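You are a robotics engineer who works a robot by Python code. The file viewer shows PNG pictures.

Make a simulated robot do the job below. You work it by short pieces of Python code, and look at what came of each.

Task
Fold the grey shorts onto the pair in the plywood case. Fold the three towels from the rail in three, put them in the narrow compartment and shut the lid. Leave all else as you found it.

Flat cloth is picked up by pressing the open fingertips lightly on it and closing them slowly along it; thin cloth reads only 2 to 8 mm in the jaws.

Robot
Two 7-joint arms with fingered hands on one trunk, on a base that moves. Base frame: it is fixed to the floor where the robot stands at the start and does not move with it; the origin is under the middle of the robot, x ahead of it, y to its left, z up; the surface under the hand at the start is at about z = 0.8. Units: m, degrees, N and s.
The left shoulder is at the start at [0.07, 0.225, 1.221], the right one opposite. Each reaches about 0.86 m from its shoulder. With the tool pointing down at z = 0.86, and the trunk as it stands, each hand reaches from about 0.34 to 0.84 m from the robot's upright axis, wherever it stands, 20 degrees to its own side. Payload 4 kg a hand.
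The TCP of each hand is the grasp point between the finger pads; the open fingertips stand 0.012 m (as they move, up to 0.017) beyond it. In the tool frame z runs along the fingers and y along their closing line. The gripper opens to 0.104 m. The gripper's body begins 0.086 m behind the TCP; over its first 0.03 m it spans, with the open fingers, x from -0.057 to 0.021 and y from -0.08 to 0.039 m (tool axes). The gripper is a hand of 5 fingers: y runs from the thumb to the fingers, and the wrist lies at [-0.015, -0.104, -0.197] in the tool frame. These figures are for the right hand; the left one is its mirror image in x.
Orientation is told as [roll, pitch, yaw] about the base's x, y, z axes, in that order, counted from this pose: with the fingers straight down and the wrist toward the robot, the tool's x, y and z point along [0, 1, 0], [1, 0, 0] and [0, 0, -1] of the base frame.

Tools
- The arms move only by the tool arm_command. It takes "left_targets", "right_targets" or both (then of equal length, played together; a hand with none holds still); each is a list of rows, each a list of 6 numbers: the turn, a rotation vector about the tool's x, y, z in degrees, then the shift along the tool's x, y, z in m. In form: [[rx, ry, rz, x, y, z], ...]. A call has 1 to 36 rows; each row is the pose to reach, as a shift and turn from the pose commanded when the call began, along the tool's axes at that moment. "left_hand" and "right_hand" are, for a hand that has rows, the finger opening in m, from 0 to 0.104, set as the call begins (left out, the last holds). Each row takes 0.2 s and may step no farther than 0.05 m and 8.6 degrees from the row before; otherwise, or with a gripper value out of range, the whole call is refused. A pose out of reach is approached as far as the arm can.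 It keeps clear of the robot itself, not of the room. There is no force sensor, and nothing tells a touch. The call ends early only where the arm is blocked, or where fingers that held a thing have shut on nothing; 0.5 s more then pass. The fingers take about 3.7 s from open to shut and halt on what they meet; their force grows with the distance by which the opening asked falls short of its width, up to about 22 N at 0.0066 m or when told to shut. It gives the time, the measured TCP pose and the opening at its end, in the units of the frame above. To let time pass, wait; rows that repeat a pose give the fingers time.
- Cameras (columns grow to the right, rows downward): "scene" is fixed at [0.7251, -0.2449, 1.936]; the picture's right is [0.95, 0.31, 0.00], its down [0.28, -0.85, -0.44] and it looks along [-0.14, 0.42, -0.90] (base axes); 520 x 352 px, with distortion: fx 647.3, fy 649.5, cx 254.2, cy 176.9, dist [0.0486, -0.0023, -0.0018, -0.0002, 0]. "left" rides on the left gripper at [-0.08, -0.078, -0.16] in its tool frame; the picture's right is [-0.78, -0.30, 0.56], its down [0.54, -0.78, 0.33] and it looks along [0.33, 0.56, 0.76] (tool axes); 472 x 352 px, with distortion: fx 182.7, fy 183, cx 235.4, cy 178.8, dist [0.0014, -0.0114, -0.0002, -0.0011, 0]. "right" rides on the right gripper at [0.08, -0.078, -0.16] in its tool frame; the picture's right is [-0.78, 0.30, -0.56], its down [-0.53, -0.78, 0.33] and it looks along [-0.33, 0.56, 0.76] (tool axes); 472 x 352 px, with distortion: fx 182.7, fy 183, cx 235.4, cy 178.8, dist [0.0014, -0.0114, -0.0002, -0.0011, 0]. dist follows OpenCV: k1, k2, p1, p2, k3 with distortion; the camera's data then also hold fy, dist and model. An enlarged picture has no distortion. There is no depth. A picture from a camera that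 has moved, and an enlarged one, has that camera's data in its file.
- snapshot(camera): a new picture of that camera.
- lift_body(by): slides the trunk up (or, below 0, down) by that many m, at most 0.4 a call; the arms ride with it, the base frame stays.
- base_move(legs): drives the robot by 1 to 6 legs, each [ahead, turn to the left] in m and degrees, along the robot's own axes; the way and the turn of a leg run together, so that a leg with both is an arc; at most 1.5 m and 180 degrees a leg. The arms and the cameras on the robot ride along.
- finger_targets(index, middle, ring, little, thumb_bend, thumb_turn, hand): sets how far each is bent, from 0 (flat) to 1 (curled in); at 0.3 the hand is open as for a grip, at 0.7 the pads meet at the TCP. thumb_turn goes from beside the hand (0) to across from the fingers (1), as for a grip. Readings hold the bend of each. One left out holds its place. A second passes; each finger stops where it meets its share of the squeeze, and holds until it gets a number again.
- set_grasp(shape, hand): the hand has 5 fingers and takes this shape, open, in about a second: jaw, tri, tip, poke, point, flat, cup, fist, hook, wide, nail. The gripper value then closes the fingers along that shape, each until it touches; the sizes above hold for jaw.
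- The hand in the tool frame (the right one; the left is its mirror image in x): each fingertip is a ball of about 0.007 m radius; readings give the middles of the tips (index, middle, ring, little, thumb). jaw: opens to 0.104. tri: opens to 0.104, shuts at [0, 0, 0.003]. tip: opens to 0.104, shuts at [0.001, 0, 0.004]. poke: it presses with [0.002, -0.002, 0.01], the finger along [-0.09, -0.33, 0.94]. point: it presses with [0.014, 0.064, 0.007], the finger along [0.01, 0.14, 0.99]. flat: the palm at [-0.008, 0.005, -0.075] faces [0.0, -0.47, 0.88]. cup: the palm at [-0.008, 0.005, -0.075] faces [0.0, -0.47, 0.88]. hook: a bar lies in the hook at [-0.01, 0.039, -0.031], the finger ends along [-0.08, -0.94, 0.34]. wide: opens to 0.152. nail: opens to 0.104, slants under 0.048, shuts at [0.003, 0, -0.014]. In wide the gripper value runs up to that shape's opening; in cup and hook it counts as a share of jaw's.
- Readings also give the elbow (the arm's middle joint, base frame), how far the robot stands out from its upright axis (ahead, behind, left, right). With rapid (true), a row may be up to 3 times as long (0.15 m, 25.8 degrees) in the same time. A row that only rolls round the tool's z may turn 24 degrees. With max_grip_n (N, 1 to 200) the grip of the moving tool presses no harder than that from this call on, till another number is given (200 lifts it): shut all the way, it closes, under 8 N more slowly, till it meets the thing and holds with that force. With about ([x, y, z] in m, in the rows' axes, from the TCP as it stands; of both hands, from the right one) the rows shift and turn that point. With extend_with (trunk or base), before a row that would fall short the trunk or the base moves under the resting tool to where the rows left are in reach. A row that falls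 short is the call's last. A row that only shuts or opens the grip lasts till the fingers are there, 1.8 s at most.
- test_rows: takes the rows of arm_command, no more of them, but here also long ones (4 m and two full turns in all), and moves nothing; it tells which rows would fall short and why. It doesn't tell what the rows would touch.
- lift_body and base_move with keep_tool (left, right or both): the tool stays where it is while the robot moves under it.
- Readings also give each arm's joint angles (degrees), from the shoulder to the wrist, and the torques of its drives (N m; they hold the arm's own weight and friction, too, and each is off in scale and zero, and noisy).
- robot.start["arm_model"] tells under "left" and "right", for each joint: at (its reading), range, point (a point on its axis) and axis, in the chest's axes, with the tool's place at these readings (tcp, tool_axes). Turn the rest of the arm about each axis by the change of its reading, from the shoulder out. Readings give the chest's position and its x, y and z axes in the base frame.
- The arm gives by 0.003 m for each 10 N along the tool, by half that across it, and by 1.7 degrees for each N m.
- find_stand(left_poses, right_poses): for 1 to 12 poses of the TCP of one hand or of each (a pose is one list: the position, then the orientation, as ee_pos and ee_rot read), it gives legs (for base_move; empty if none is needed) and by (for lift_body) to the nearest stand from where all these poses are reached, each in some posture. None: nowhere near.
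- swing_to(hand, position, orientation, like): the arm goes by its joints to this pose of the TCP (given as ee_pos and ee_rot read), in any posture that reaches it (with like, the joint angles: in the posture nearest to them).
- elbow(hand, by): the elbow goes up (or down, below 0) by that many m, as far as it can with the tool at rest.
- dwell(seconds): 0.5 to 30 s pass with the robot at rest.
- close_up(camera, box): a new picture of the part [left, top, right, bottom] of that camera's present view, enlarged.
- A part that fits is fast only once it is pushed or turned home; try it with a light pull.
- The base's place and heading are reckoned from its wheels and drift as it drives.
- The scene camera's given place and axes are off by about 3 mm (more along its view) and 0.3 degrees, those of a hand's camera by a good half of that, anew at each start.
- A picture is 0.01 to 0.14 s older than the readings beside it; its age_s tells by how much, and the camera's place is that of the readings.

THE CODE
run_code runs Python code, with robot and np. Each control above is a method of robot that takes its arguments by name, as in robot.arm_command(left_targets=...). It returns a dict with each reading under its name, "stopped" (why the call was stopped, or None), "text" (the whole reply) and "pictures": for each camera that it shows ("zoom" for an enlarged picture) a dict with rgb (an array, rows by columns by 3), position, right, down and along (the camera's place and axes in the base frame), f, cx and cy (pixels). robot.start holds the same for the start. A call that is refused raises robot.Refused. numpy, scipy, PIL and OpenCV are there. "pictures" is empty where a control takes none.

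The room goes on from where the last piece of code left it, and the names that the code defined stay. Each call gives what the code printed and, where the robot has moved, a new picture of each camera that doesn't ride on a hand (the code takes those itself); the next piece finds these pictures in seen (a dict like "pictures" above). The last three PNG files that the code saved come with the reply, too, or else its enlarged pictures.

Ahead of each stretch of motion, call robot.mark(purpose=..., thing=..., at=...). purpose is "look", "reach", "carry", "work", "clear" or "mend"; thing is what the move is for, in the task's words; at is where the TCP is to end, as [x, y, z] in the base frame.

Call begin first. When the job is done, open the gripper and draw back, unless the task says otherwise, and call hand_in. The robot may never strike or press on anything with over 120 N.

Request:
begin()

```text
The code runs in /workdir/runs/start0.
time_s: 0.0
left_ee_pos: [0.3815, 0.3156, 0.9718]
left_ee_rot: [0.0, 0.0, 0.0]
left_opening: 0.1037
left_shape: jaw
left_bend: [0.3, 0.3, 0.3, 0.3, 0.3, 0.97]
left_fingertips: [[-0.006, 0.0581, 0.0025], [0.0111, 0.0595, 0.0034], [0.0279, 0.0599, -0.0006], [0.0437, 0.0569, -0.019], [0.0001, -0.0594, 0.0017]]
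left_joint angles: [-8.5, 47.9, 14.6, 143.8, 43.1, -92.8, 29.9]
left_joint torques: [3.93, 7.28, 4.58, 3.49, -0.54, 0.57, -0.01]
left_elbow: [0.057, 0.473, 1.003]
right_ee_pos: [0.5438, -0.1278, 0.9521]
right_ee_rot: [0.0, 0.1, 0.0]
right_opening: 0.1037
right_shape: jaw
right_bend: [0.3, 0.3, 0.3, 0.3, 0.3, 0.97]
right_fingertips: [[0.0064, 0.0576, 0.0028], [-0.0109, 0.0598, 0.005], [-0.0277, 0.0582, 0.0002], [-0.0435, 0.0573, -0.02], [0.0009, -0.0592, 0.0016]]
right_joint angles: [29.8, 11.0, -24.1, 113.4, 7.2, -102.2, 27.0]
right_joint torques: [12.19, -1.12, 2.31, 4.45, -0.36, 0.98, 0.08]
right_elbow: [0.247, -0.28, 0.947]
trunk travel left (down, up): [-0.716, 0.224]
robot x, y, heading: [-0.0011, -0.0015, -0.0]
stands out: [0.62, 0.27, 0.55, 0.35]
chest position: [0.0002, 0.0003, 1.2207]
chest axes: [[1.0, 0.0, -0.0001], [0.0, 1.0, -0.0001], [0.0001, 0.0001, 1.0]]
at 0 s; pictures: scene
```

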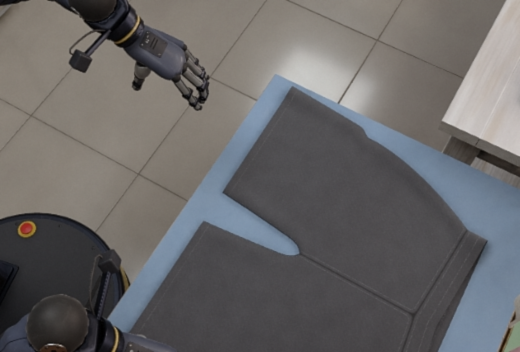

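```python
from PIL import Image
import cv2
print(robot.start.keys())
def sv(p,name,scale=2):
    im=Image.fromarray(p['rgb'].astype(np.uint8)); im=im.resize((int(im.width*scale),int(im.height*scale)),Image.LANCZOS); im.save(name)
P={}
for c in ['scene','left','right']:
    r=robot.snapshot(camera=c); p=r['pictures'][c]; P[c]=p
    print(c,{k:v for k,v in p.items() if k!='rgb'})
    sv(p,c+'.png')
print(robot.start['arm_model'])
print(r.keys())
```

```text
dict_keys(['stopped', 'text', 'time_s', 'left_ee_pos', 'left_ee_rot', 'left_opening', 'left_shape', 'left_bend', 'left_fingertips', 'left_joint angles', 'left_joint torques', 'left_elbow', 'right_ee_pos', 'right_ee_rot', 'right_opening', 'right_shape', 'right_bend', 'right_fingertips', 'right_joint angles', 'right_joint torques', 'right_elbow', 'trunk travel left (down, up)', 'robot x, y, heading', 'stands out', 'chest position', 'chest axes', 'pictures', 'arm_model'])
scene {'position': array([ 0.7251, -0.2449,  1.936 ]), 'right': array([0.9499, 0.3127, 0.    ]), 'down': array([ 0.2805, -0.8522, -0.4417]), 'along': array([-0.1381,  0.4196, -0.8971]), 'f': 647.3, 'cx': 254.2, 'cy': 176.9, 'fy': 649.5, 'dist': array([ 0.0486, -0.0023, -0.0018, -0.0002,  0.    ]), 'model': 'radial', 'age_s': 0.105}
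left {'position': array([0.3036, 0.2361, 1.132 ]), 'right': array([-0.295 , -0.7759, -0.5575]), 'down': array([-0.7768,  0.5345, -0.3329]), 'along': array([ 0.5563,  0.3349, -0.7605]), 'f': 182.7, 'cx': 235.4, 'cy': 178.8, 'fy': 183.0, 'dist': array([ 0.0014, -0.0114, -0.0002, -0.0011,  0.    ]), 'model': 'radial', 'age_s': 0.05}
right {'position': array([ 0.4662, -0.0475,  1.1125]), 'right': array([ 0.2966, -0.776 ,  0.5565]), 'down': array([-0.7769, -0.5351, -0.3321]), 'along': array([ 0.5555, -0.3338, -0.7616]), 'f': 182.7, 'cx': 235.4, 'cy': 178.8, 'fy': 183.0, 'dist': array([ 0.0014, -0.0114, -0.0002, -0.0011,  0.    ]), 'model': 'radial', 'age_s': 0.028}
{'left': {'at': [-8.51, 47.89, 14.64, 143.76, 43.15, -92.79, 29.88], 'range': [[-66.0, 170.0], [-23.0, 147.0], [-147.0, 147.0], [2.0, 144.0], [-164.0, 164.0], [-115.0, 115.0], [-172.0, 172.0]], 'point': [[0.0698, 0.1549, 0.0001], [0.0698, 0.2249, 0.0001], [0.06, 0.2983, -0.0656], [0.0568, 0.4731, -0.2179], [0.1372, 0.4352, -0.1695], [0.2768, 0.3302, -0.0515], [0.3099, 0.3302, -0.0954]], 'axis': [[0.0, -1.0, -0.0001], [0.989, 0.0, -0.1478], [0.0991, -0.7419, 0.6631], [0.1439, -0.6487, -0.7473], [-0.6621, 0.4982, -0.5599], [-0.398, -0.8668, -0.3005], [-0.6021, -0.0004, 0.7984]], 'slides': [False, False, False, False, False, False, False], 'tcp': [0.3813, 0.3153, -0.2487], 'tool_axes': [[0.0002, 1.0, 0.0006], [1.0, -0.0002, 0.0003], [0.0003, 0.0006, -1.0]]}, 'right': {'at': [29.78, 11.01, -24.05, 113.42, 7.17, -102.24, 26.98], 'range': [[-66.0, 170.0], [-23.0, 147.0], [-147.0, 147.0], [2.0, 144.0], [-164.0, 164.0], [-115.0, 115.0], [-172.0, 172.0]], 'point': [[0.0698, -0.1551, 0.0001], [0.0698, -0.2251, 0.0001], [0.1181, -0.244, -0.0843], [0.2474, -0.2801, -0.2734], [0.3194, -0.2365, -0.2172], [0.4393, -0.1431, -0.0711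], [0.4723, -0.1432, -0.1151]], 'axis': [[0.0, -1.0, -0.0001], [-0.8679, 0.0001, -0.4968], [0.4876, -0.191, -0.8519], [0.2671, -0.8964, 0.3538], [0.5689, 0.443, 0.6929], [0.3621, -0.8914, 0.2726], [0.601, -0.0003, -0.7992]], 'slides': [False, False, False, False, False, False, False], 'tcp': [0.5436, -0.1282, -0.2685], 'tool_axes': [[0.0006, 1.0, 0.0001], [1.0, -0.0006, -0.001], [-0.001, 0.0001, -1.0]]}}
dict_keys(['stopped', 'text', 'taken', 'pictures'])
at 0 s; pictures: scene.png, left.png, right.png
```

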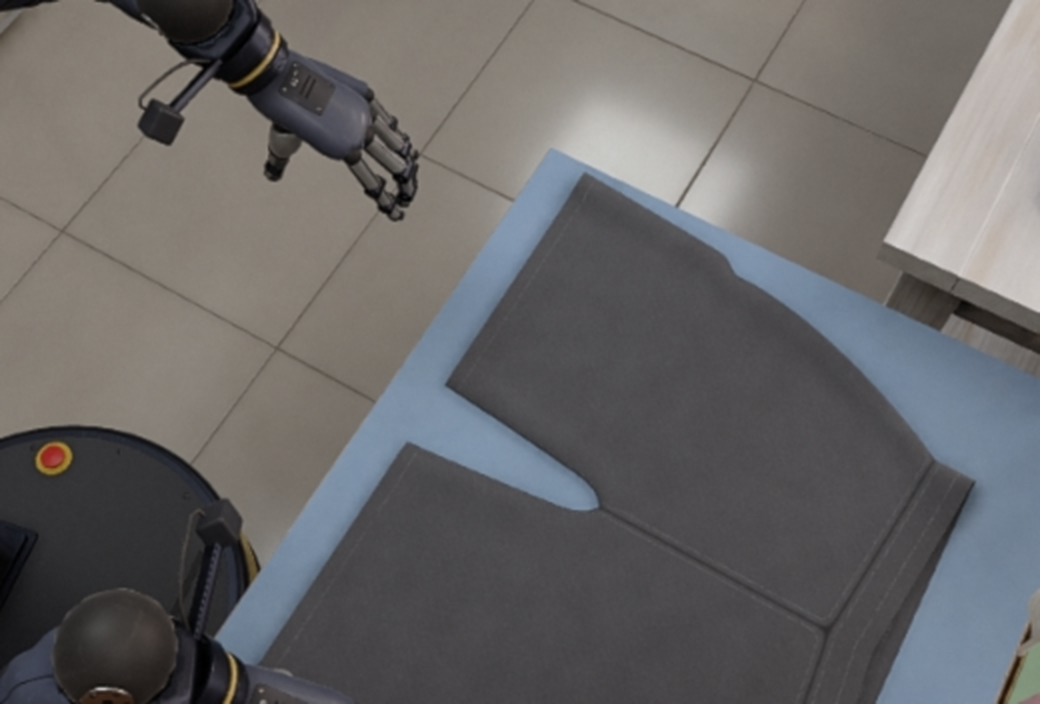

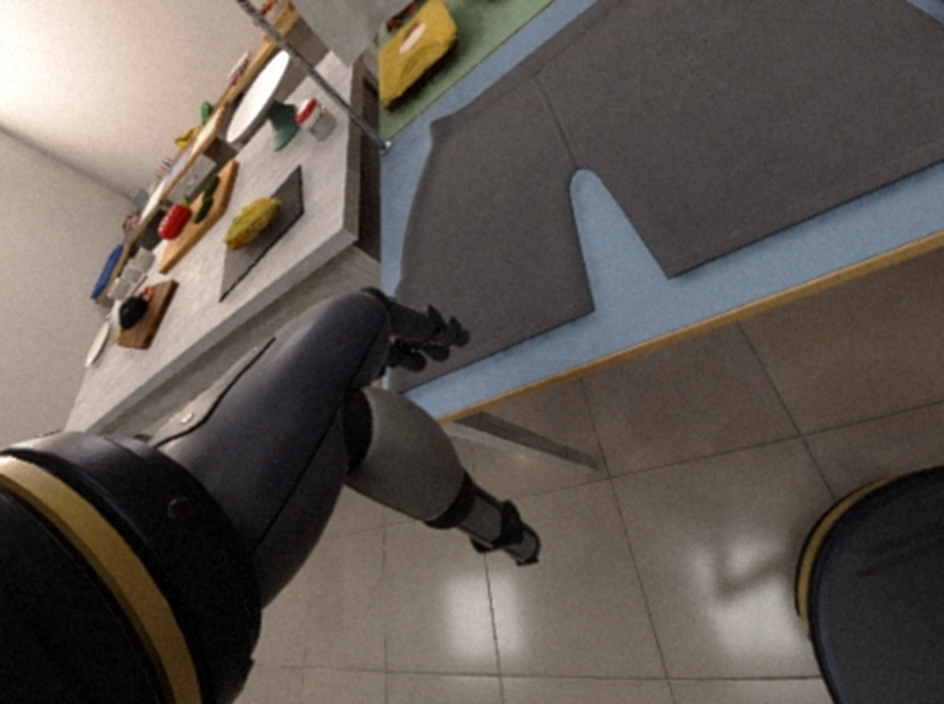

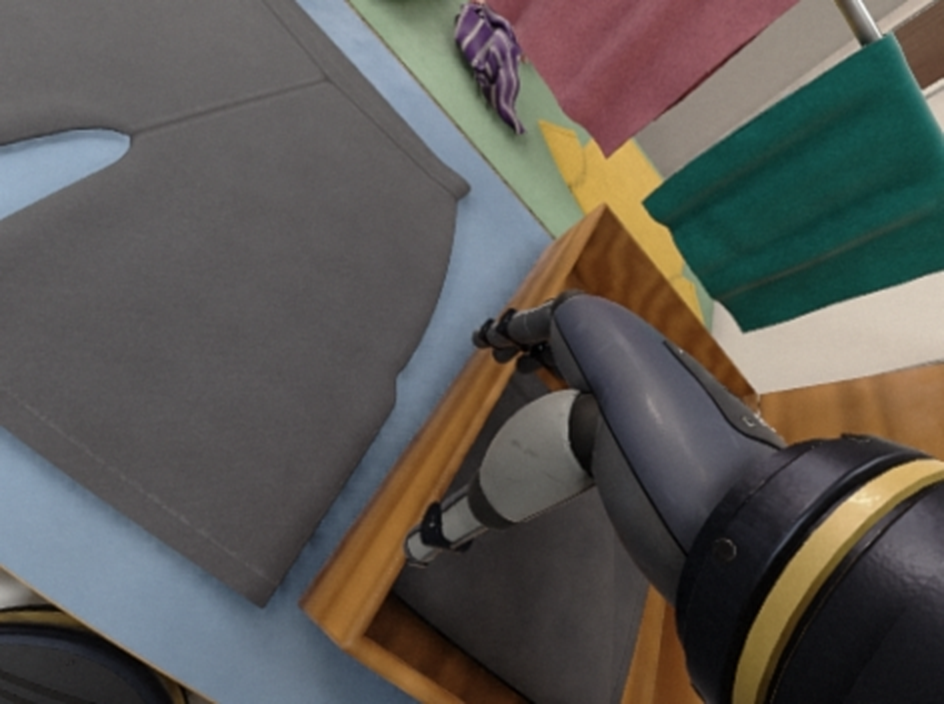

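```python
from scipy.spatial.transform import Rotation as Rot
from PIL import ImageDraw
def KD(p):
    K=np.array([[p['f'],0,p['cx']],[0,p.get('fy',p['f']),p['cy']],[0,0,1.]]); D=np.array(p.get('dist',np.zeros(5)),float)
    return K,D
def Rc(p): return np.array([p['right'],p['down'],p['along']])
def proj(p,X):
    X=np.atleast_2d(np.array(X,float)); K,D=KD(p)
    c=(X-p['position'])@Rc(p).T
    x=c[:,0]/c[:,2]; y=c[:,1]/c[:,2]; r2=x*x+y*y
    k1,k2,p1,p2,k3=D
    s=1+k1*r2+k2*r2**2+k3*r2**3
    xd=x*s+2*p1*x*y+p2*(r2+2*x*x); yd=y*s+p1*(r2+2*y*y)+2*p2*x*y
    uv=np.stack([K[0,0]*xd+K[0,2],K[1,1]*yd+K[1,2]],1)
    uv[(c[:,2]<=0.01)|(r2>3.6)]=-1e4
    return uv
def ray(p,uv):
    K,D=KD(p); n=cv2.undistortPointsIter(np.array(uv,float).reshape(-1,1,2),K,D,None,None,(3,50,1e-9)).reshape(-1,2)
    d=np.c_[n,np.ones(len(n))]@Rc(p); return d/np.linalg.norm(d,axis=1)[:,None]
def onz(p,uv,z):
    d=ray(p,uv); t=(z-p['position'][2])/d[:,2]; return p['position']+d*t[:,None]
def tri(*obs):
    A=np.zeros((3,3));b=np.zeros(3)
    for p,uv in obs:
        d=ray(p,uv)[0]; M=np.eye(3)-np.outer(d,d); A+=M; b+=M@p['position']
    X=np.linalg.solve(A,b)
    return X,[np.round(proj(p,X)[0]-np.array(uv),1) for p,uv in obs]
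def top(p,z,xr,yr,res=0.0015,name=None,grid=0.1):
    xs=np.arange(xr[1],xr[0],-res); ys=np.arange(yr[1],yr[0],-res)
    XX,YY=np.meshgrid(xs,ys,indexing='ij')
    uv=proj(p,np.c_[XX.ravel(),YY.ravel(),np.full(XX.size,z)]).astype(np.float32)
    im=cv2.remap(p['rgb'].astype(np.uint8),uv[:,0].reshape(XX.shape),uv[:,1].reshape(XX.shape),cv2.INTER_CUBIC)
    im=Image.fromarray(im); d=ImageDraw.Draw(im,'RGBA')
    if grid:
        for x in np.arange(np.ceil(xr[0]/grid)*grid,xr[1],grid):
            v=(xr[1]-x)/res; d.line([(0,v),(im.width,v)],fill=(255,255,0,70)); d.text((2,v),'%.2f'%x,fill=(255,255,0))
        for y in np.arange(np.ceil(yr[0]/grid)*grid,yr[1],grid):
            u=(yr[1]-y)/res; d.line([(u,0),(u,im.height)],fill=(255,255,0,70)); d.text((u+2,2),'%.2f'%y,fill=(255,255,0))
    if name: im.save(name)
    return im
np.set_printoptions(precision=4,suppress=True,linewidth=150)
# triangulate common features
S,L,R=P['scene'],P['left'],P['right']
h=lambda u,v:((u+.5)/2-.5,(v+.5)/2-.5)
print('crotch',tri((S,h(599,507)),(L,h(578,170)),(R,h(131,135))))
print('seam waist',tri((S,h(826,628)),(L,h(538,76)),(R,h(327,80))))
print('hem in L',tri((S,h(446,384)),(L,h(594,310))))
print('hem in R',tri((S,h(408,443)),(L,h(668,278))))
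print('waist L',tri((S,h(974,482)),(L,h(431,124))))
for c in P: top(P[c],0.8,(0.1,1.4),(-0.9,0.7),name='top_'+c+'.png')
```

```text
crotch (array([0.6803, 0.1617, 0.8051]), [array([0.9, 0.2]), array([ 0.8, -0.3]), array([-1.6, -0.7])])
seam waist (array([0.9002, 0.1156, 0.805 ]), [array([0.3, 0.9]), array([ 0.1, -0.4]), array([-1.1, -0.6])])
hem in L (array([0.5042, 0.2361, 0.8061]), [array([ 0.6, -0.7]), array([ 0.9, -0. ])])
hem in R (array([0.4906, 0.168 , 0.8042]), [array([ 0.8, -0.6]), array([ 1.1, -0. ])])
waist L (array([0.9959, 0.2857, 0.822 ]), [array([ 0.1, -0.1]), array([0., 0.])])
at 0 s; pictures: top_scene.png, top_left.png, top_right.png
```

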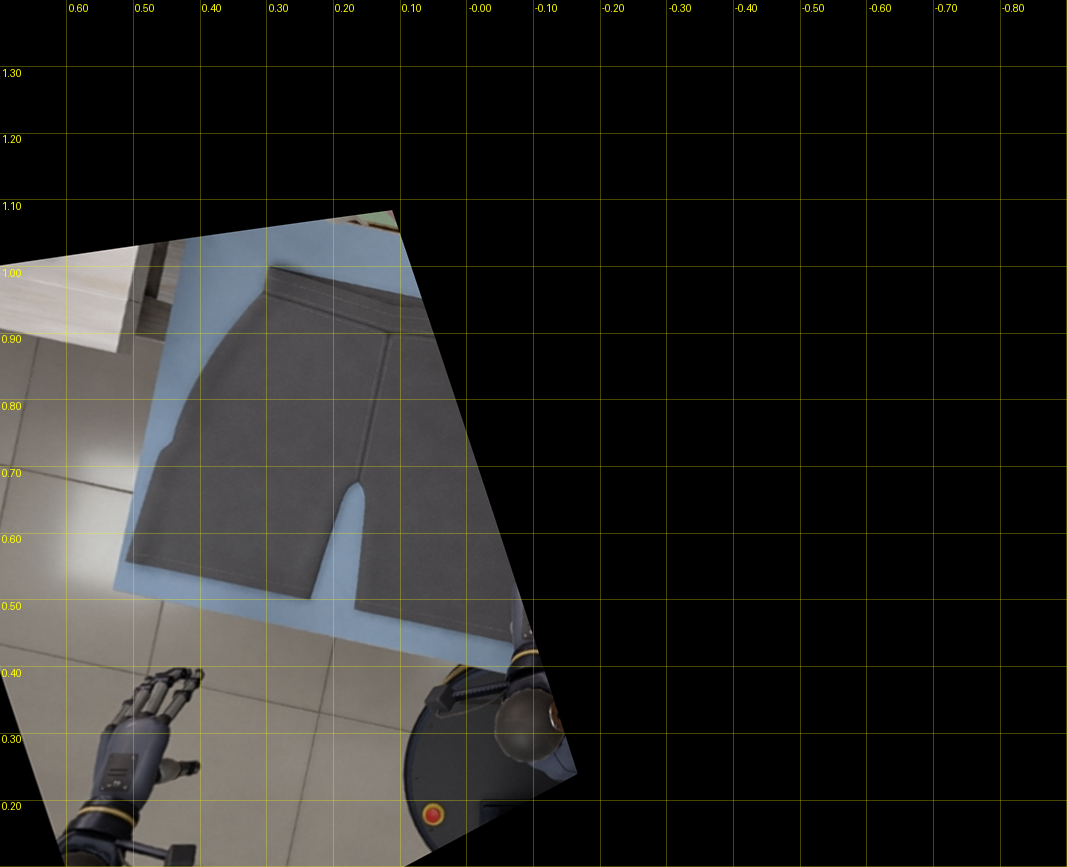

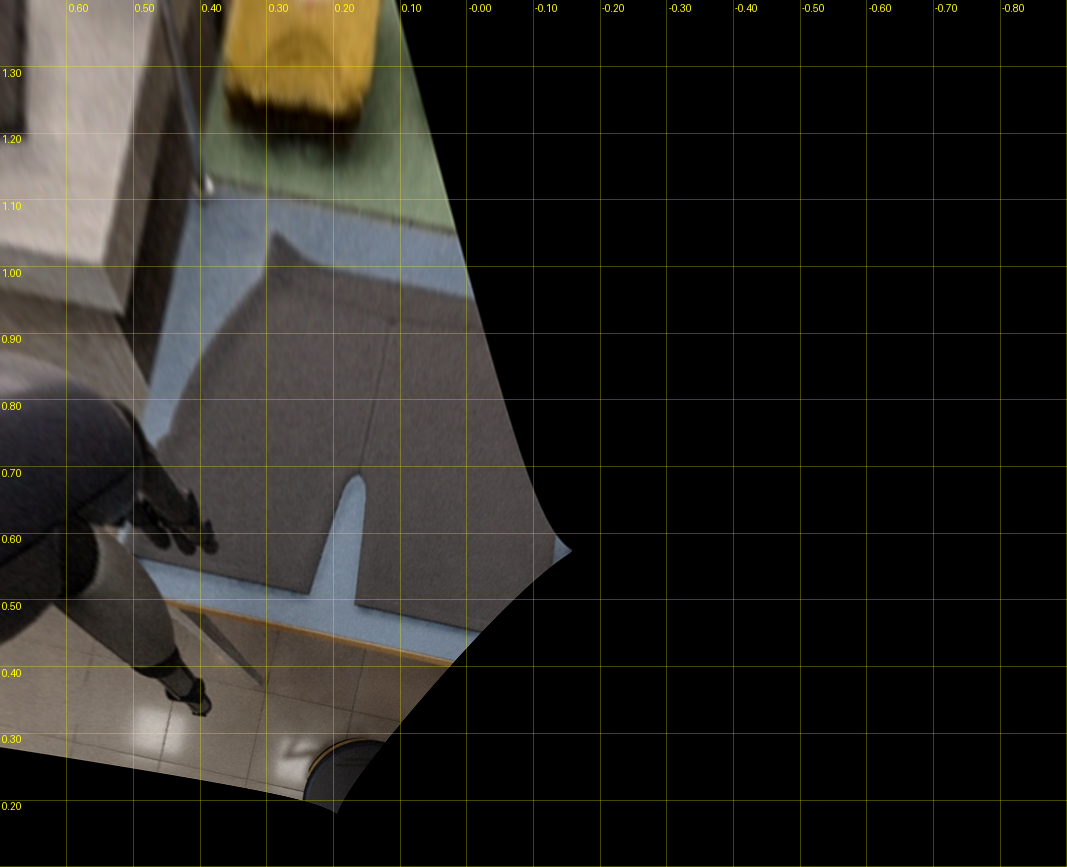

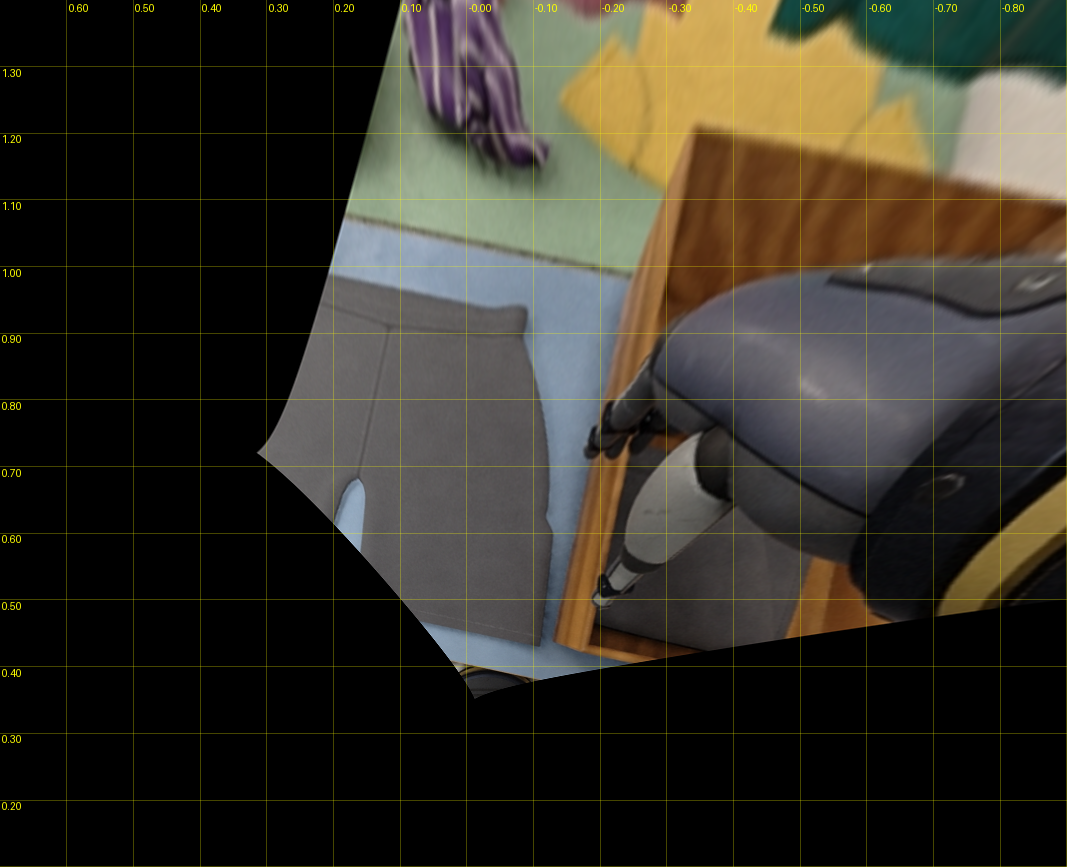

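```python
def cu(cam,box,name=None):
    r=robot.close_up(camera=cam,box=list(box)); p=r['pictures']['zoom']
    if name: sv(p,name,1.5 if p['rgb'].shape[1]<700 else 1)
    return p
z1=cu('right',[236,0,472,200],'a.png'); print(z1['rgb'].shape,{k:v for k,v in z1.items() if k!='rgb'})
z2=cu('right',[130,170,380,352],'b.png')
z3=cu('left',[80,0,300,140],'c.png')
```

```text
(351, 472, 3) {'position': array([ 0.4662, -0.0475,  1.1125]), 'right': array([ 0.2966, -0.776 ,  0.5565]), 'down': array([-0.7769, -0.5351, -0.3321]), 'along': array([ 0.5555, -0.3338, -0.7616]), 'f': 276.3, 'cx': 44.4, 'cy': 317.4, 'age_s': 0.028}
at 0 s; pictures: a.png, b.png, c.png
```

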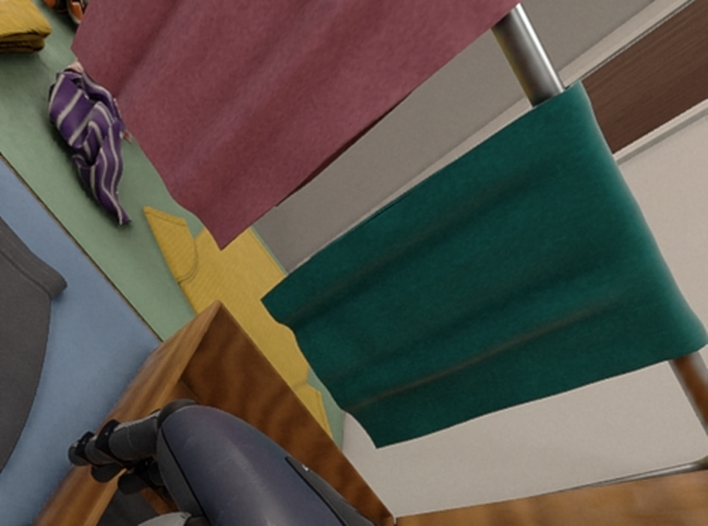

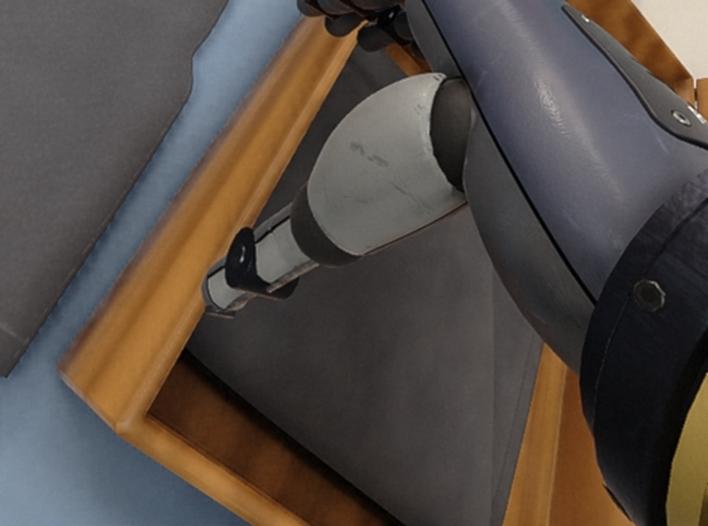

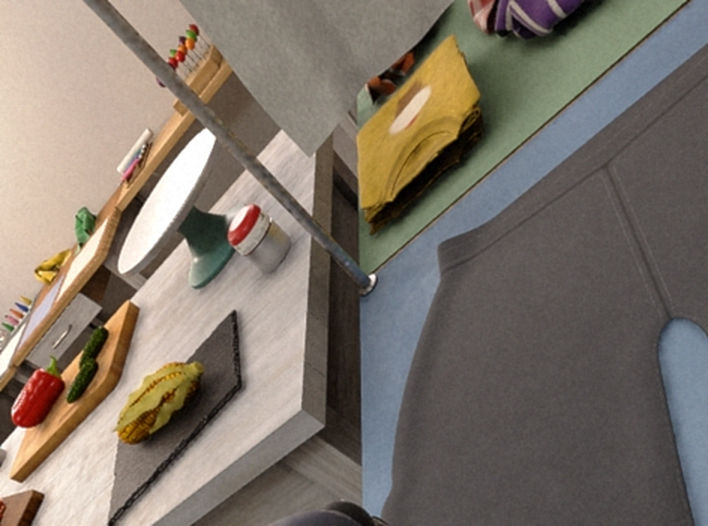

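```python
e=onz(S,[h(552,149),h(216,636)],0.8); print(e)
dv=e[0]-e[1]; TH=np.degrees(np.arctan2(-dv[0],dv[1])); print('theta',TH)
def setframe(th):
    global TH,RT
    TH=th; RT=Rot.from_euler('z',th,degrees=True).as_matrix()
setframe(TH)
def W(p): return np.array(p,float)@RT.T   # table -> base
def T(p): return np.array(p,float)@RT     # base -> table
print(T(e))
b=T(onz(R,[h(302,603)],0.8))[0]; print('case near-left bottom',b)
for z in [0.88,0.9,0.91,0.92,0.93,0.94]:
    print(z,T(onz(R,[h(345,645),h(604,203),h(756,394),h(650,590),h(622,700)],z))[:,:2].round(3).tolist())
def onu(p,uv,u):
    d=T(ray(p,uv)); o=T(p['position']); t=(u-o[0])/d[:,0]; return o+d*t[:,None]
def onv(p,uv,v):
    d=T(ray(p,uv)); o=T(p['position']); t=(v-o[1])/d[:,1]; return o+d*t[:,None]
print('post foot',T(onz(L,[h(385,148)],0.803)))
for u in [0.85,0.9,0.95,1.0]:
    print(u,'lid',onu(R,[h(756,394),h(943,365)],u).round(3).tolist())
print('green',onu(R,[h(644,202),h(744,331),h(893,35)],0.99))
print('pink',onu(R,[h(608,157),h(525,55)],0.99))
print('shorts',T(onz(S,[h(585,172),h(446,384),h(408,443),h(599,507),h(826,628),h(932,459),h(974,482),h(735,270)],0.806)))
print('shorts R',T(onz(R,[h(263,607),h(396,377),h(470,187),h(460,199)],0.806)))
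```

```text
[[ 0.5181  0.53    0.8   ]
 [ 0.3915 -0.0561  0.8   ]]
theta -12.191389753448675
[[0.3945 0.6274 0.8   ]
 [0.3945 0.0278 0.8   ]]
case near-left bottom [ 0.4579 -0.0353  0.8   ]
0.88 [[0.456, -0.045], [1.051, -0.043], [1.054, -0.482], [0.607, -0.277], [0.519, -0.265]]
0.9 [[0.456, -0.037], [1.001, -0.035], [1.003, -0.436], [0.595, -0.249], [0.514, -0.238]]
0.91 [[0.457, -0.033], [0.976, -0.031], [0.978, -0.413], [0.589, -0.234], [0.512, -0.225]]
0.92 [[0.457, -0.029], [0.95, -0.027], [0.952, -0.39], [0.583, -0.22], [0.51, -0.211]]
0.93 [[0.458, -0.024], [0.925, -0.022], [0.927, -0.367], [0.577, -0.206], [0.507, -0.197]]
0.94 [[0.458, -0.02], [0.9, -0.018], [0.902, -0.344], [0.571, -0.192], [0.505, -0.184]]
post foot [[1.0007 0.6199 0.803 ]]
0.85 lid [[0.85, -0.297, 0.961], [0.85, -0.316, 1.106]]
0.9 lid [[0.9, -0.342, 0.941], [0.9, -0.363, 1.105]]
0.95 lid [[0.95, -0.388, 0.921], [0.95, -0.411, 1.104]]
1.0 lid [[1.0, -0.433, 0.901], [1.0, -0.459, 1.103]]
green [[ 0.99   -0.0644  0.9437]
 [ 0.99   -0.3038  0.9454]
 [ 0.99   -0.0718  1.1834]]
pink [[0.99   0.0097 0.9424]
 [0.99   0.1636 0.9393]]
shorts [[0.4404 0.616  0.806 ]
 [0.4427 0.3356 0.806 ]
 [0.4439 0.2656 0.806 ]
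 [0.6292 0.301  0.806 ]
 [0.8543 0.3041 0.806 ]
 [0.8736 0.4995 0.806 ]
 [0.9153 0.4977 0.806 ]
 [0.6269 0.5894 0.806 ]]
shorts R [[ 0.4451 -0.0138  0.806 ]
 [ 0.6327  0.0173  0.806 ]
 [ 0.9264  0.1097  0.806 ]
 [ 0.8911  0.1057  0.806 ]]
at 0 s; pictures: none, as the robot has not moved
```

```python
from scipy.spatial.transform import Slerp
from scipy.interpolate import PchipInterpolator
R0=np.array([[0,1,0],[1,0,0],[0,0,-1.]]).T
ST=dict(robot.start)
def rpy2R(r): return Rot.from_euler('xyz',r,degrees=True).as_matrix()@R0
def R2rpy(M): return Rot.from_matrix(M@R0.T).as_euler('xyz',degrees=True)
def meas(hd): return np.array(ST[hd+'_ee_pos'],float),rpy2R(ST[hd+'_ee_rot'])
CMD={hd:meas(hd) for hd in ['left','right']}
def sync(hds=('left','right')):
    for hd in hds: CMD[hd]=meas(hd)
def ps(p,rpy=(0,0,0)):
    M=rpy2R(rpy) if np.ndim(rpy)==1 else np.array(rpy)
    return W(p),RT@M
def tp(P_): return T(P_[0]),R2rpy(RT.T@P_[1])
def upd(r,show=True):
    for k,v in r.items():
        if k not in('pictures','text'): ST[k]=v
    if show:
        print('t',r.get('time_s'),'stopped',r.get('stopped'),'base',ST['robot x, y, heading'],'chest z',ST['chest position'][2])
        for hd in ['left','right']:
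            a,b=tp(meas(hd)); print(' ',hd,a.round(4),b.round(1),'open',ST[hd+'_opening'],'q',ST[hd+'_joint angles'],'elb',T(ST[hd+'_elbow']).round(2))
    return r
def rel(P0,P1):
    return list(Rot.from_matrix(P0[1].T@P1[1]).as_rotvec(degrees=True))+list(P0[1].T@(P1[0]-P0[0]))
def plan(ways,v=0.04,w=7.5,ease=True,start=None,n=None):
    # ways: {hand:[poses]} equal length; smooth path through them
    start=start or CMD
    Wp={hd:[start[hd]]+list(x) for hd,x in ways.items()}
    m=len(next(iter(Wp.values())))
    seg=[]
    for i in range(m-1):
        c=1e-3
        for x in Wp.values():
            c=max(c,np.linalg.norm(x[i+1][0]-x[i][0])/(v[i] if np.ndim(v) else v),np.degrees(Rot.from_matrix(x[i][1].T@x[i+1][1]).magnitude())/w)
        seg.append(c)
    s=np.r_[0,np.cumsum(seg)]
    N=n or max(1,int(np.ceil(s[-1]))+(1 if ease and s[-1]>2 else 0))
    while True:
        wt=np.ones(N)
        if ease and N>=4: wt[0]=wt[-1]=0.55
        t=np.cumsum(wt)/wt.sum()*s[-1]; t[-1]=s[-1]
        out={};ok=True
        for hd,x in Wp.items():
            pp=np.array([a[0] for a in x])
            pos=W(PchipInterpolator(s,T(pp))(t)) if m>2 else pp[0]+np.outer(t/s[-1],pp[1]-pp[0])
            rr=Slerp(s,Rot.from_matrix(np.array([a[1] for a in x])))(np.clip(t,0,s[-1])).as_matrix()
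            out[hd]=list(zip(pos,rr)); prev=x[0]
            for q in out[hd]:
                if np.linalg.norm(q[0]-prev[0])>0.0495 or np.degrees(Rot.from_matrix(prev[1].T@q[1]).magnitude())>8.4: ok=False
                prev=q
        if ok: return out
        N+=1
def test(path):
    N=len(next(iter(path.values()))); idx=np.unique(np.linspace(0,N-1,min(N,36)).round().astype(int))
    r=robot.test_rows(**{hd+'_targets':[[float(a) for a in rel(CMD[hd],x[i])] for i in idx] for hd,x in path.items()})
    print('TEST',N,'rows:',r['text']); return r
def run(path,lh=None,rh=None,show=True,**kw):
    N=len(next(iter(path.values()))); nch=int(np.ceil(N/36)); b=np.linspace(0,N,nch+1).round().astype(int)
    for k in range(nch):
        a={hd+'_targets':[[float(c) for c in rel(CMD[hd],q)] for q in x[b[k]:b[k+1]]] for hd,x in path.items()}
        if k==0:
            if lh is not None: a['left_hand']=lh
            if rh is not None: a['right_hand']=rh
        r=robot.arm_command(**a,**kw); upd(r,show and (k==nch-1 or r['stopped']))
        if r['stopped']:
            print('STOP',r['text'][:600]); sync(path.keys()); return r
        for hd,x in path.items():
            CMD[hd]=x[b[k+1]-1]
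            e=np.linalg.norm(CMD[hd][0]-meas(hd)[0])
            if e>0.004: print('  off',hd,T(meas(hd)[0]-CMD[hd][0]).round(4))
    return r
def go(l=None,r=None,v=0.04,w=7.5,lh=None,rh=None,dry=False,n=None,**kw):
    ways={}
    if l: ways['left']=l
    if r: ways['right']=r
    path=plan(ways,v,w,n=n)
    if dry: return test(path)
    return run(path,lh,rh,**kw)
def mark(purpose,thing,at): robot.mark(purpose=purpose,thing=thing,at=[float(a) for a in W(at)])
def snap(c,name=None,scale=2):
    p=robot.snapshot(camera=c)['pictures'][c]
    if name: sv(p,name,scale)
    return p
def topT(p,z,ur,vr,res=0.001,name=None,grid=0.05):
    q=dict(p)
    for k in ['position','right','down','along']: q[k]=T(p[k])
    return top(q,z,ur,vr,res,name,grid)
print(tp(CMD['left']),tp(CMD['right']))
go(r=[ps((0.55,-0.22,1.19),(0,0,-45))],dry=True)
```

```text
(array([0.3062, 0.389 , 0.9718]), array([ 0.    ,  0.    , 12.1914])) (array([ 0.5585, -0.0101,  0.9521]), array([ 0.    ,  0.1   , 12.1914]))
TEST 9 rows: every row is in reach
right fingertips at the last pose, as now bent (base frame): [[0.527, -0.377, 1.187], [0.513, -0.387, 1.186], [0.499, -0.396, 1.19], [0.485, -0.403, 1.209], [0.459, -0.282, 1.188]]
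at 0 s; pictures: scene
```

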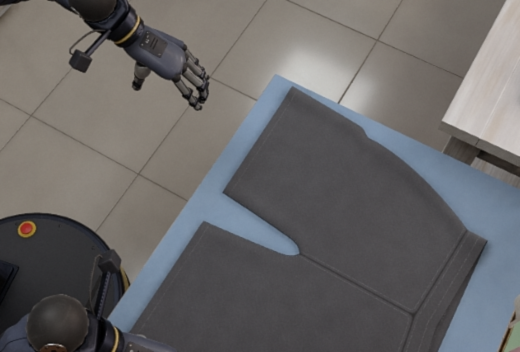

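```python
mark('look','pair of shorts in the plywood case',(0.57,-0.19,1.17))
go(r=[ps((0.57,-0.19,1.17),(0,0,-40))])
R1=snap('right','right.png')
topT(R1,0.91,(0.35,1.1),(-0.55,0.2),name='a.png')
```

```text
t 2.5 stopped None base [-0.0011, -0.0015, -0.0] chest z 1.2208
  left [0.3066 0.3892 0.9717] [ 0.   0.  12.2] open 0.1037 q [-8.5, 47.8, 14.6, 143.7, 43.1, -92.8, 29.8] elb [-0.04  0.47  1.  ]
  right [ 0.5698 -0.1904  1.1694] [ -0.1   0.2 -40. ] open 0.1037 q [105.5, 53.8, -82.4, 110.2, 68.1, -115.1, 97.8] elb [ 0.37 -0.41  1.28]
at 2 s; pictures: scene, right.png, a.png
```

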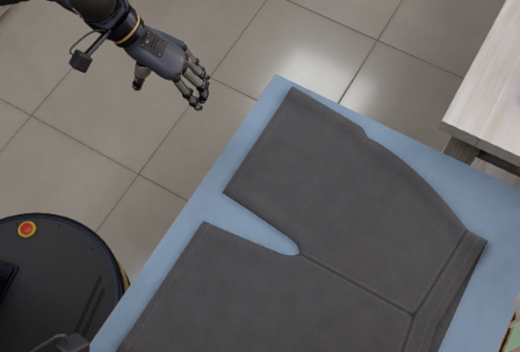

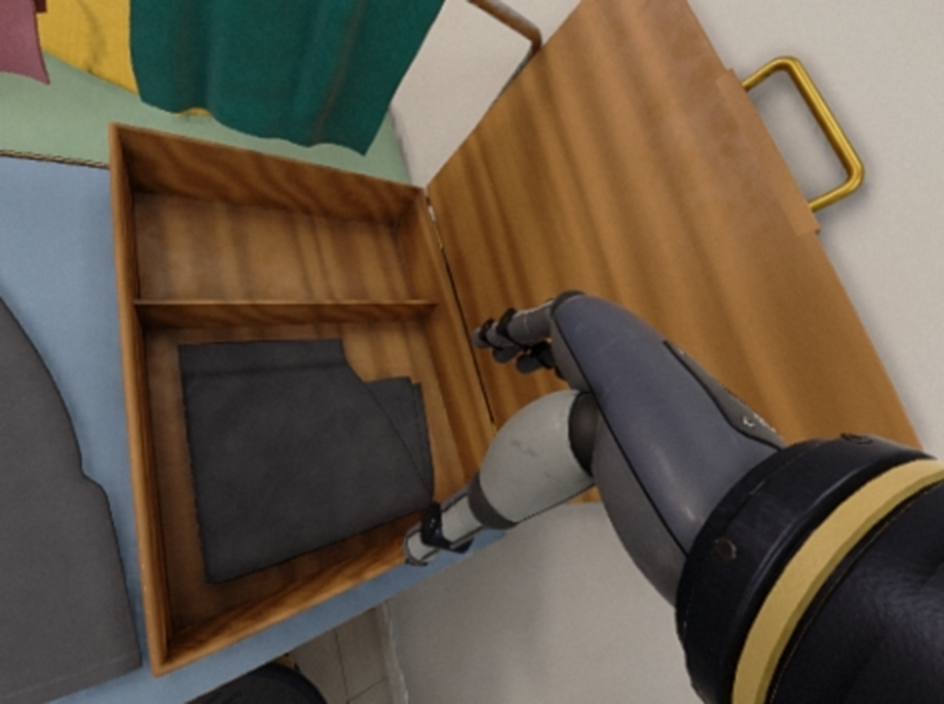

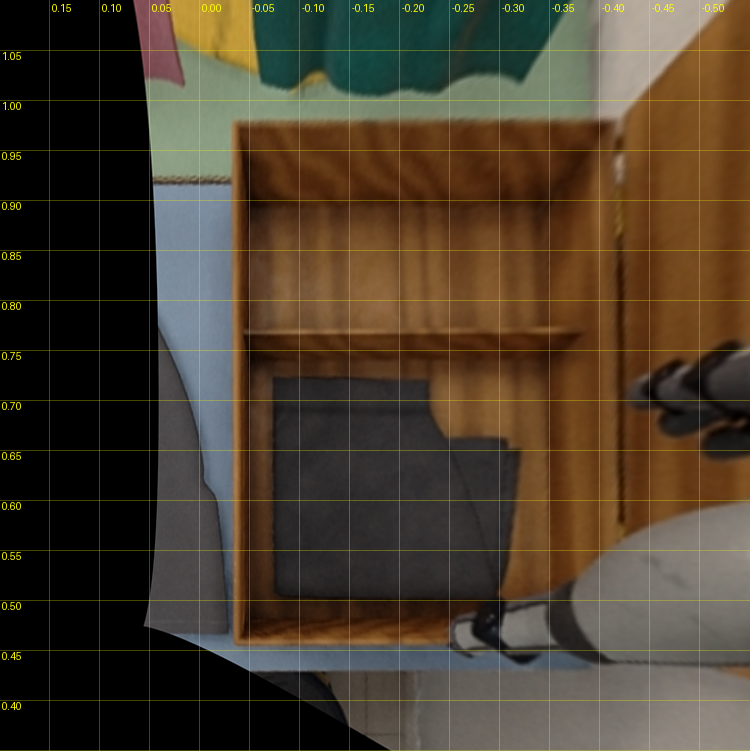

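```python
Z1=cu('right',[60,150,250,300],'a.png')
im=topT(Z1,0.825,(0.42,0.82),(-0.45,0.0),res=0.0005)
a=np.array(im).astype(float); Image.fromarray(np.clip((a/255)**0.6*255*1.3,0,255).astype(np.uint8)).save('a.png')
Z2=cu('right',[280,0,472,150],'b.png')
Z3=cu('right',[30,0,290,190],'c.png')
def triT(*obs):
    X,e=tri(*obs); return T(X).round(4),e
print('far-left top',triT((R,h(604,203)),(R1,h(110,122))))
print('near-left top',triT((R,h(345,645)),(R1,h(155,676))))
print('far-right top',triT((R,h(756,394)),(R1,h(427,189))))
print('green BL',triT((R,h(644,202)),(R1,h(142,100))))
print('green BR',triT((R,h(744,331)),(R1,h(364,155))))
print('pink BR',triT((R,h(608,157)),(R1,h(49,84))))
```

```text
far-left top (array([ 0.9814, -0.0322,  0.9074]), [array([0. , 0.2]), array([-0.4, -0.3])])
near-left top (array([ 0.4561, -0.0342,  0.9073]), [array([-0.2,  1. ]), array([-0.3, -0.4])])
far-right top (array([ 0.9876, -0.4262,  0.9049]), [array([0.2, 1. ]), array([-0.7, -0.7])])
green BL (array([ 0.9795, -0.0625,  0.9468]), [array([-0. ,  0.2]), array([-0.3, -0.2])])
green BR (array([ 0.979 , -0.2986,  0.9482]), [array([0.1, 0.7]), array([-0.6, -0.6])])
pink BR (array([0.977 , 0.0093, 0.9458]), [array([0.1, 0.7]), array([-1.1, -0.6])])
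at 2 s; pictures: a.png, b.png, c.png
```

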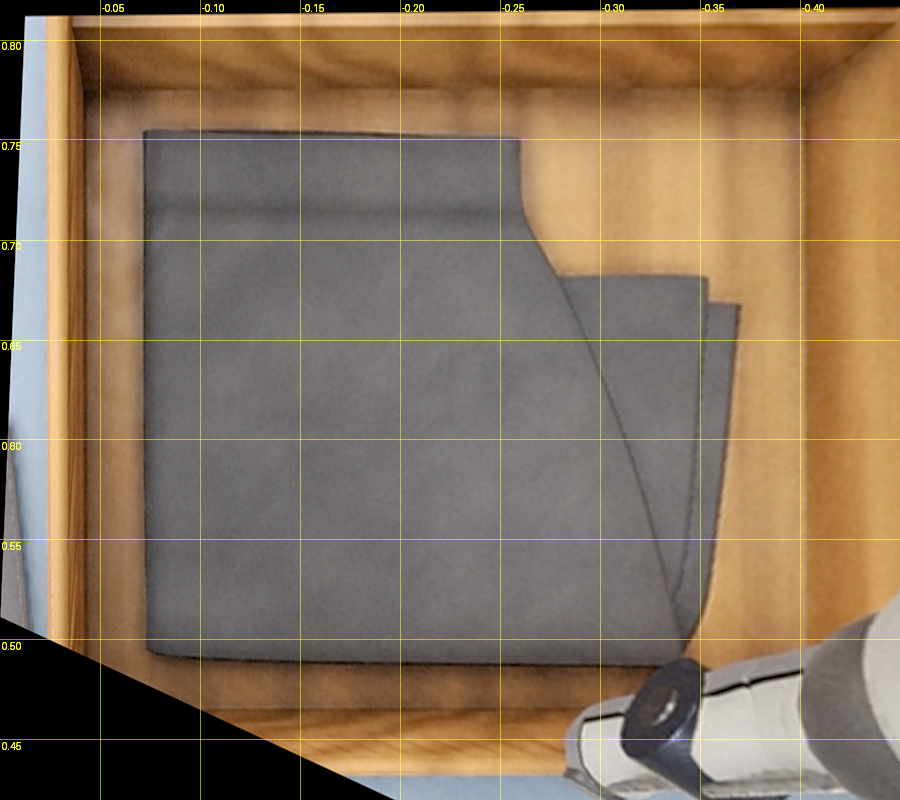

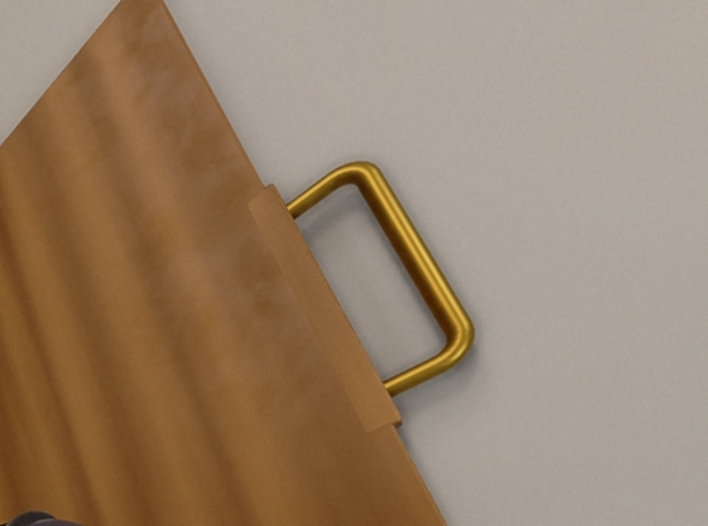

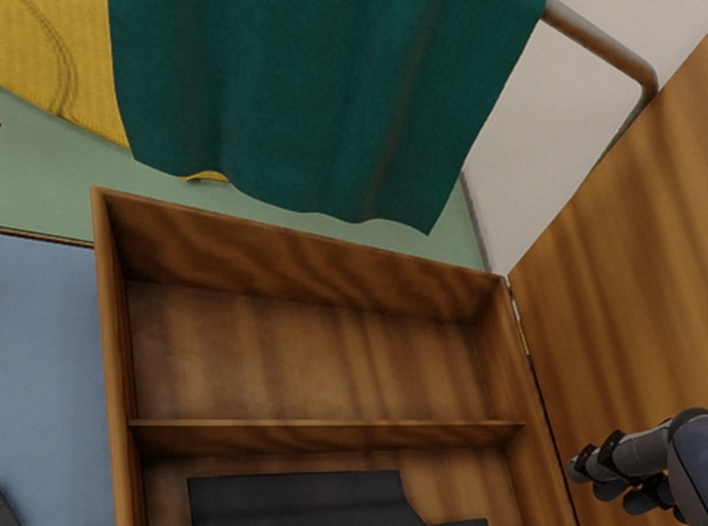

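```python
import time
def Rz(a): return Rot.from_euler('z',a,degrees=True).as_matrix()
def standnow():
    x,y,hh=ST['robot x, y, heading']; p=T([x,y,0]); return p[0],p[1],hh-TH,ST['chest position'][2]
def virt(P_,st):
    # pose for a robot at stand st (table frame) -> same pose relative to the robot where it is now
    u,v,hh,z=st; u0,v0,h0,z0=standnow()
    M=Rz(h0-hh); p=M@(T(P_[0])-[u,v,z])+[u0,v0,z0]
    return W(p),RT@M@RT.T@P_[1]
def vtest(st,l=None,r=None,full=False):
    a={}
    for hd,x in (('left',l),('right',r)):
        if x: a[hd+'_targets']=[[float(c) for c in rel(CMD[hd],virt(q,st))] for q in x]
    try:
        o=robot.test_rows(**a)
    except robot.Refused as e:
        return 'REF '+str(e)
    t=o['text']
    return t if full else ' | '.join(s for s in t.split('\n') if 'fingertips' not in s and not s.startswith('at '))
def fold1(n=6):
    l=[ps((0.475,0.595,0.92),(0,0,-65))];r=[ps((0.85,0.50,0.92),(0,0,60))]
    for a in np.linspace(0,np.pi,n+1):
        l.append(ps((0.475,0.302+0.285*np.cos(a),0.815+0.19*np.sin(a)),(0,0,-65)))
        r.append(ps((0.85,0.302+0.19*np.cos(a),0.815+0.13*np.sin(a)),(0,0,60)))
    return l,r
print(standnow())
l,r=fold1()
for st in [(0.15,0.2,25,1.22),(0.15,0.25,15,1.22),(0.12,0.2,35,1.22),(0.18,0.15,30,1.22),(0.12,0.25,25,1.22)]:
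    print(st,vtest(st,l,r))
```

```text
(np.float64(-0.0007584255384020211), np.float64(-0.0016984671626792216), np.float64(12.191389753448675), 1.2208)
(0.15, 0.2, 25, 1.22) left hand would fall short: row 8 (row 8: the arm would meet the robot's body; short by 0.034 m and 0.0 degrees; no clear posture reaches the last pose from here; it does with the base -0.1 m ahead and 0.0 to the left; it does with the tool turned by [-11.0, -11.0, 0.0] degrees about the base axes; with extend_with the robot looks for a place from which the rows are in reach) | right hand would fall short: row 2, 3 (row 2: the arm is stretched; short by 0.055 m and 0.0 degrees; another posture of the arm reaches the last pose; with extend_with the robot looks for a place from which the rows are in reach)
(0.15, 0.25, 15, 1.22) left hand would fall short: row 8 (row 8: the arm would meet the robot's body; short by 0.034 m and 0.0 degrees; no clear posture reaches the last pose from here; it does with the base -0.1 m ahead and 0.0 to the left and the trunk moved by -0.15; it does with the tool turned by [-15.0, -3.0, 0.0] degrees about the base axes; with extend_with the robot looks for a place from which the rows are in reach) | right hand would fall short: row 1, 2, 3 (row 1: the arm is stretched; short by 0.005 m and 1.0 degrees; another posture of the arm reaches the last pose; with extend_with the robot looks for a place from which the rows are in reach)
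(0.12, 0.2, 35, 1.22) left hand would fall short: row 7, 8 (row 7: the arm would meet the robot's body; short by 0.039 m and 0.0 degrees; no clear posture reaches the last pose from here; with extend_with the robot looks for a place from which the rows are in reach)
(0.18, 0.15, 30, 1.22) every row is in reach
(0.12, 0.25, 25, 1.22) left hand would fall short: row 7, 8 (row 7: the arm would meet the robot's body; short by 0.031 m and 0.0 degrees; no clear posture reaches the last pose from here; it does with the tool turned by [-30.0, 0.0, 0.0] degrees about the base axes; with extend_with the robot looks for a place from which the rows are in reach) | right hand would fall short: row 2 (row 2: the arm is stretched; short by 0.042 m and 0.0 degrees; another posture of the arm reaches the last pose; with extend_with the robot looks for a place from which the rows are in reach)
at 2 s; pictures: scene
```

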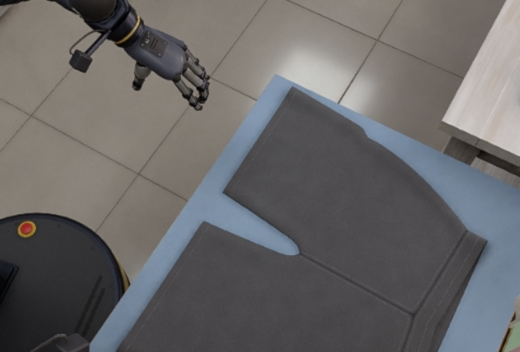

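```python
import re
def short(s):
    if s.startswith('every'): return 'OK'
    return ' || '.join(m[0][0]+': rows '+m[1][:22]+' '+m[2][:40]+' '+m[3] for m in re.findall(r'(left|right) hand would fall short: row ([^(]*)\(row \d+: ([^;]*); short by ([\d.]+)',s)) or s[:200]
def fold1(n=12,yl=-65,yr=60,pr=0):
    l=[ps((0.45,0.5,1.0),(0,0,-20)),ps((0.475,0.595,0.92),(0,0,yl))];r=[ps((0.75,0.3,1.0),(0,0,40)),ps((0.85,0.50,0.92),(0,pr,yr))]
    for a in np.linspace(0,np.pi,n+1):
        l.append(ps((0.475,0.302+0.285*np.cos(a),0.815+0.19*np.sin(a)),(0,0,yl)))
        r.append(ps((0.85,0.302+0.19*np.cos(a),0.815+0.13*np.sin(a)),(0,pr,yr)))
    return l,r
l,r=fold1()
t0=time.time()
for st in [(0.18,0.15,30,1.22),(0.18,0.15,20,1.22),(0.18,0.15,10,1.22),(0.15,0.15,20,1.22),(0.15,0.2,10,1.15),(0.18,0.2,10,1.22),(0.18,0.2,20,1.22),(0.18,0.2,0,1.15)]:
    print(st,short(vtest(st,l,r)),round(time.time()-t0,1))
print(vtest((0.18,0.15,30,1.22),l,r,True))
```

```text
(0.18, 0.15, 30, 1.22) OK 0.3
(0.18, 0.15, 20, 1.22) r: rows 2, 3, 4, 5  the arm is stretched 0.022 0.6
(0.18, 0.15, 10, 1.22) l: rows 1  joint 4 at its end (1 is at the shoulder 0.061 || r: rows 2, 3, 4, 5, 6, 7  the arm is stretched 0.067 1.0
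(0.15, 0.15, 20, 1.22) r: rows 2, 3, 4, 5, 6  the arm is stretched 0.045 1.4
(0.15, 0.2, 10, 1.15) l: rows 1  joint 4 at its end (1 is at the shoulder 0.123 || r: rows 2, 3, 4, 5, 6  the arm is stretched 0.05 1.8
(0.18, 0.2, 10, 1.22) l: rows 1, 2  joint 4 at its end (1 is at the shoulder 0.097 || r: rows 2, 3, 4, 5, 6  the arm would meet the robot's body 0.032 2.3
(0.18, 0.2, 20, 1.22) l: rows 1  joint 4 at its end (1 is at the shoulder 0.127 || r: rows 3, 4  the arm is stretched 0.039 2.8
(0.18, 0.2, 0, 1.15) l: rows 1, 2, 7, 8, 9, 10, 11, joint 4 at its end (1 is at the shoulder 0.149 || r: rows 2, 3, 4, 5, 6, 7  the arm is stretched 0.08 3.4
every row is in reach
left fingertips at the last pose, as now bent (base frame): [[0.177, -0.321, 0.813], [0.194, -0.324, 0.812], [0.21, -0.326, 0.816], [0.226, -0.325, 0.835], [0.193, -0.205, 0.814]]
right fingertips at the last pose, as now bent (base frame): [[0.607, -0.335, 0.813], [0.617, -0.35, 0.812], [0.625, -0.364, 0.816], [0.631, -0.378, 0.835], [0.509, -0.399, 0.814]]
at 2 s; pictures: scene
```

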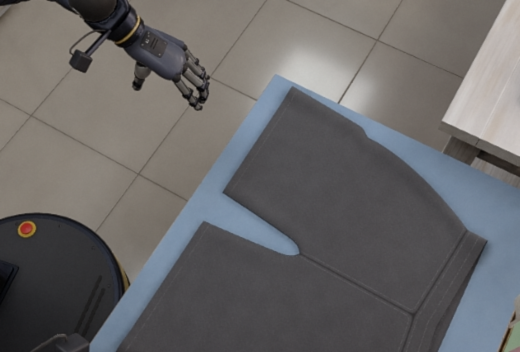

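```python
l,r=fold1(); l[0]=ps((0.47,0.58,0.98),(0,0,-10))
for st in [(0.18,0.15,35,1.22),(0.18,0.15,27,1.22),(0.18,0.12,30,1.22),(0.18,0.18,30,1.22),(0.20,0.15,30,1.22),(0.16,0.15,30,1.22),(0.18,0.1,35,1.22),(0.2,0.1,30,1.22),(0.16,0.12,35,1.22),(0.18,0.15,30,1.17),(0.18,0.15,30,1.27),(0.2,0.12,35,1.22),(0.2,0.12,40,1.22),(0.2,0.06,40,1.22)]:
    print(st,short(vtest(st,l,r)))
AM=robot.start['arm_model']
def fk(hd,q):
    m=AM[hd]; M=np.eye(3); t=np.zeros(3); pts=[]
    for i in range(7):
        p=np.array(m['point'][i]); a=np.array(m['axis'][i]); a=a/np.linalg.norm(a)
        pts.append(M@p+t)
        Ri=Rot.from_rotvec(a*np.radians(q[i]-m['at'][i])).as_matrix()
        t=M@(p-Ri@p)+t; M=M@Ri
    return M@np.array(m['tcp'])+t, M@np.array(m['tool_axes']).T, np.array(pts)
print(fk('right',ST['right_joint angles'])[0]+ST['chest position'],ST['right_ee_pos'])
L1=snap('left','left.png')
```

```text
(0.18, 0.15, 35, 1.22) l: rows 15  the arm would meet the robot's body 0.03
(0.18, 0.15, 27, 1.22) r: rows 3, 4  the arm is stretched 0.055
(0.18, 0.12, 30, 1.22) r: rows 3, 4  the arm is stretched 0.104
(0.18, 0.18, 30, 1.22) l: rows 14, 15  the arm would meet the robot's body 0.009
(0.2, 0.15, 30, 1.22) OK
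(0.16, 0.15, 30, 1.22) r: rows 3, 4  the arm is stretched 0.067
(0.18, 0.1, 35, 1.22) r: rows 3, 4  joint 4 at its end (1 is at the shoulder 0.058
(0.2, 0.1, 30, 1.22) r: rows 3, 4  joint 4 at its end (1 is at the shoulder 0.093
(0.16, 0.12, 35, 1.22) r: rows 3, 4  the arm is stretched 0.068
(0.18, 0.15, 30, 1.17) OK
(0.18, 0.15, 30, 1.27) r: rows 3, 4  the arm is stretched 0.064
(0.2, 0.12, 35, 1.22) OK
(0.2, 0.12, 40, 1.22) OK
(0.2, 0.06, 40, 1.22) r: rows 3, 4  the arm is stretched 0.039
[ 0.5166 -0.3068  1.1698] [0.5167, -0.3064, 1.1694]
at 2 s; pictures: scene, left.png
```

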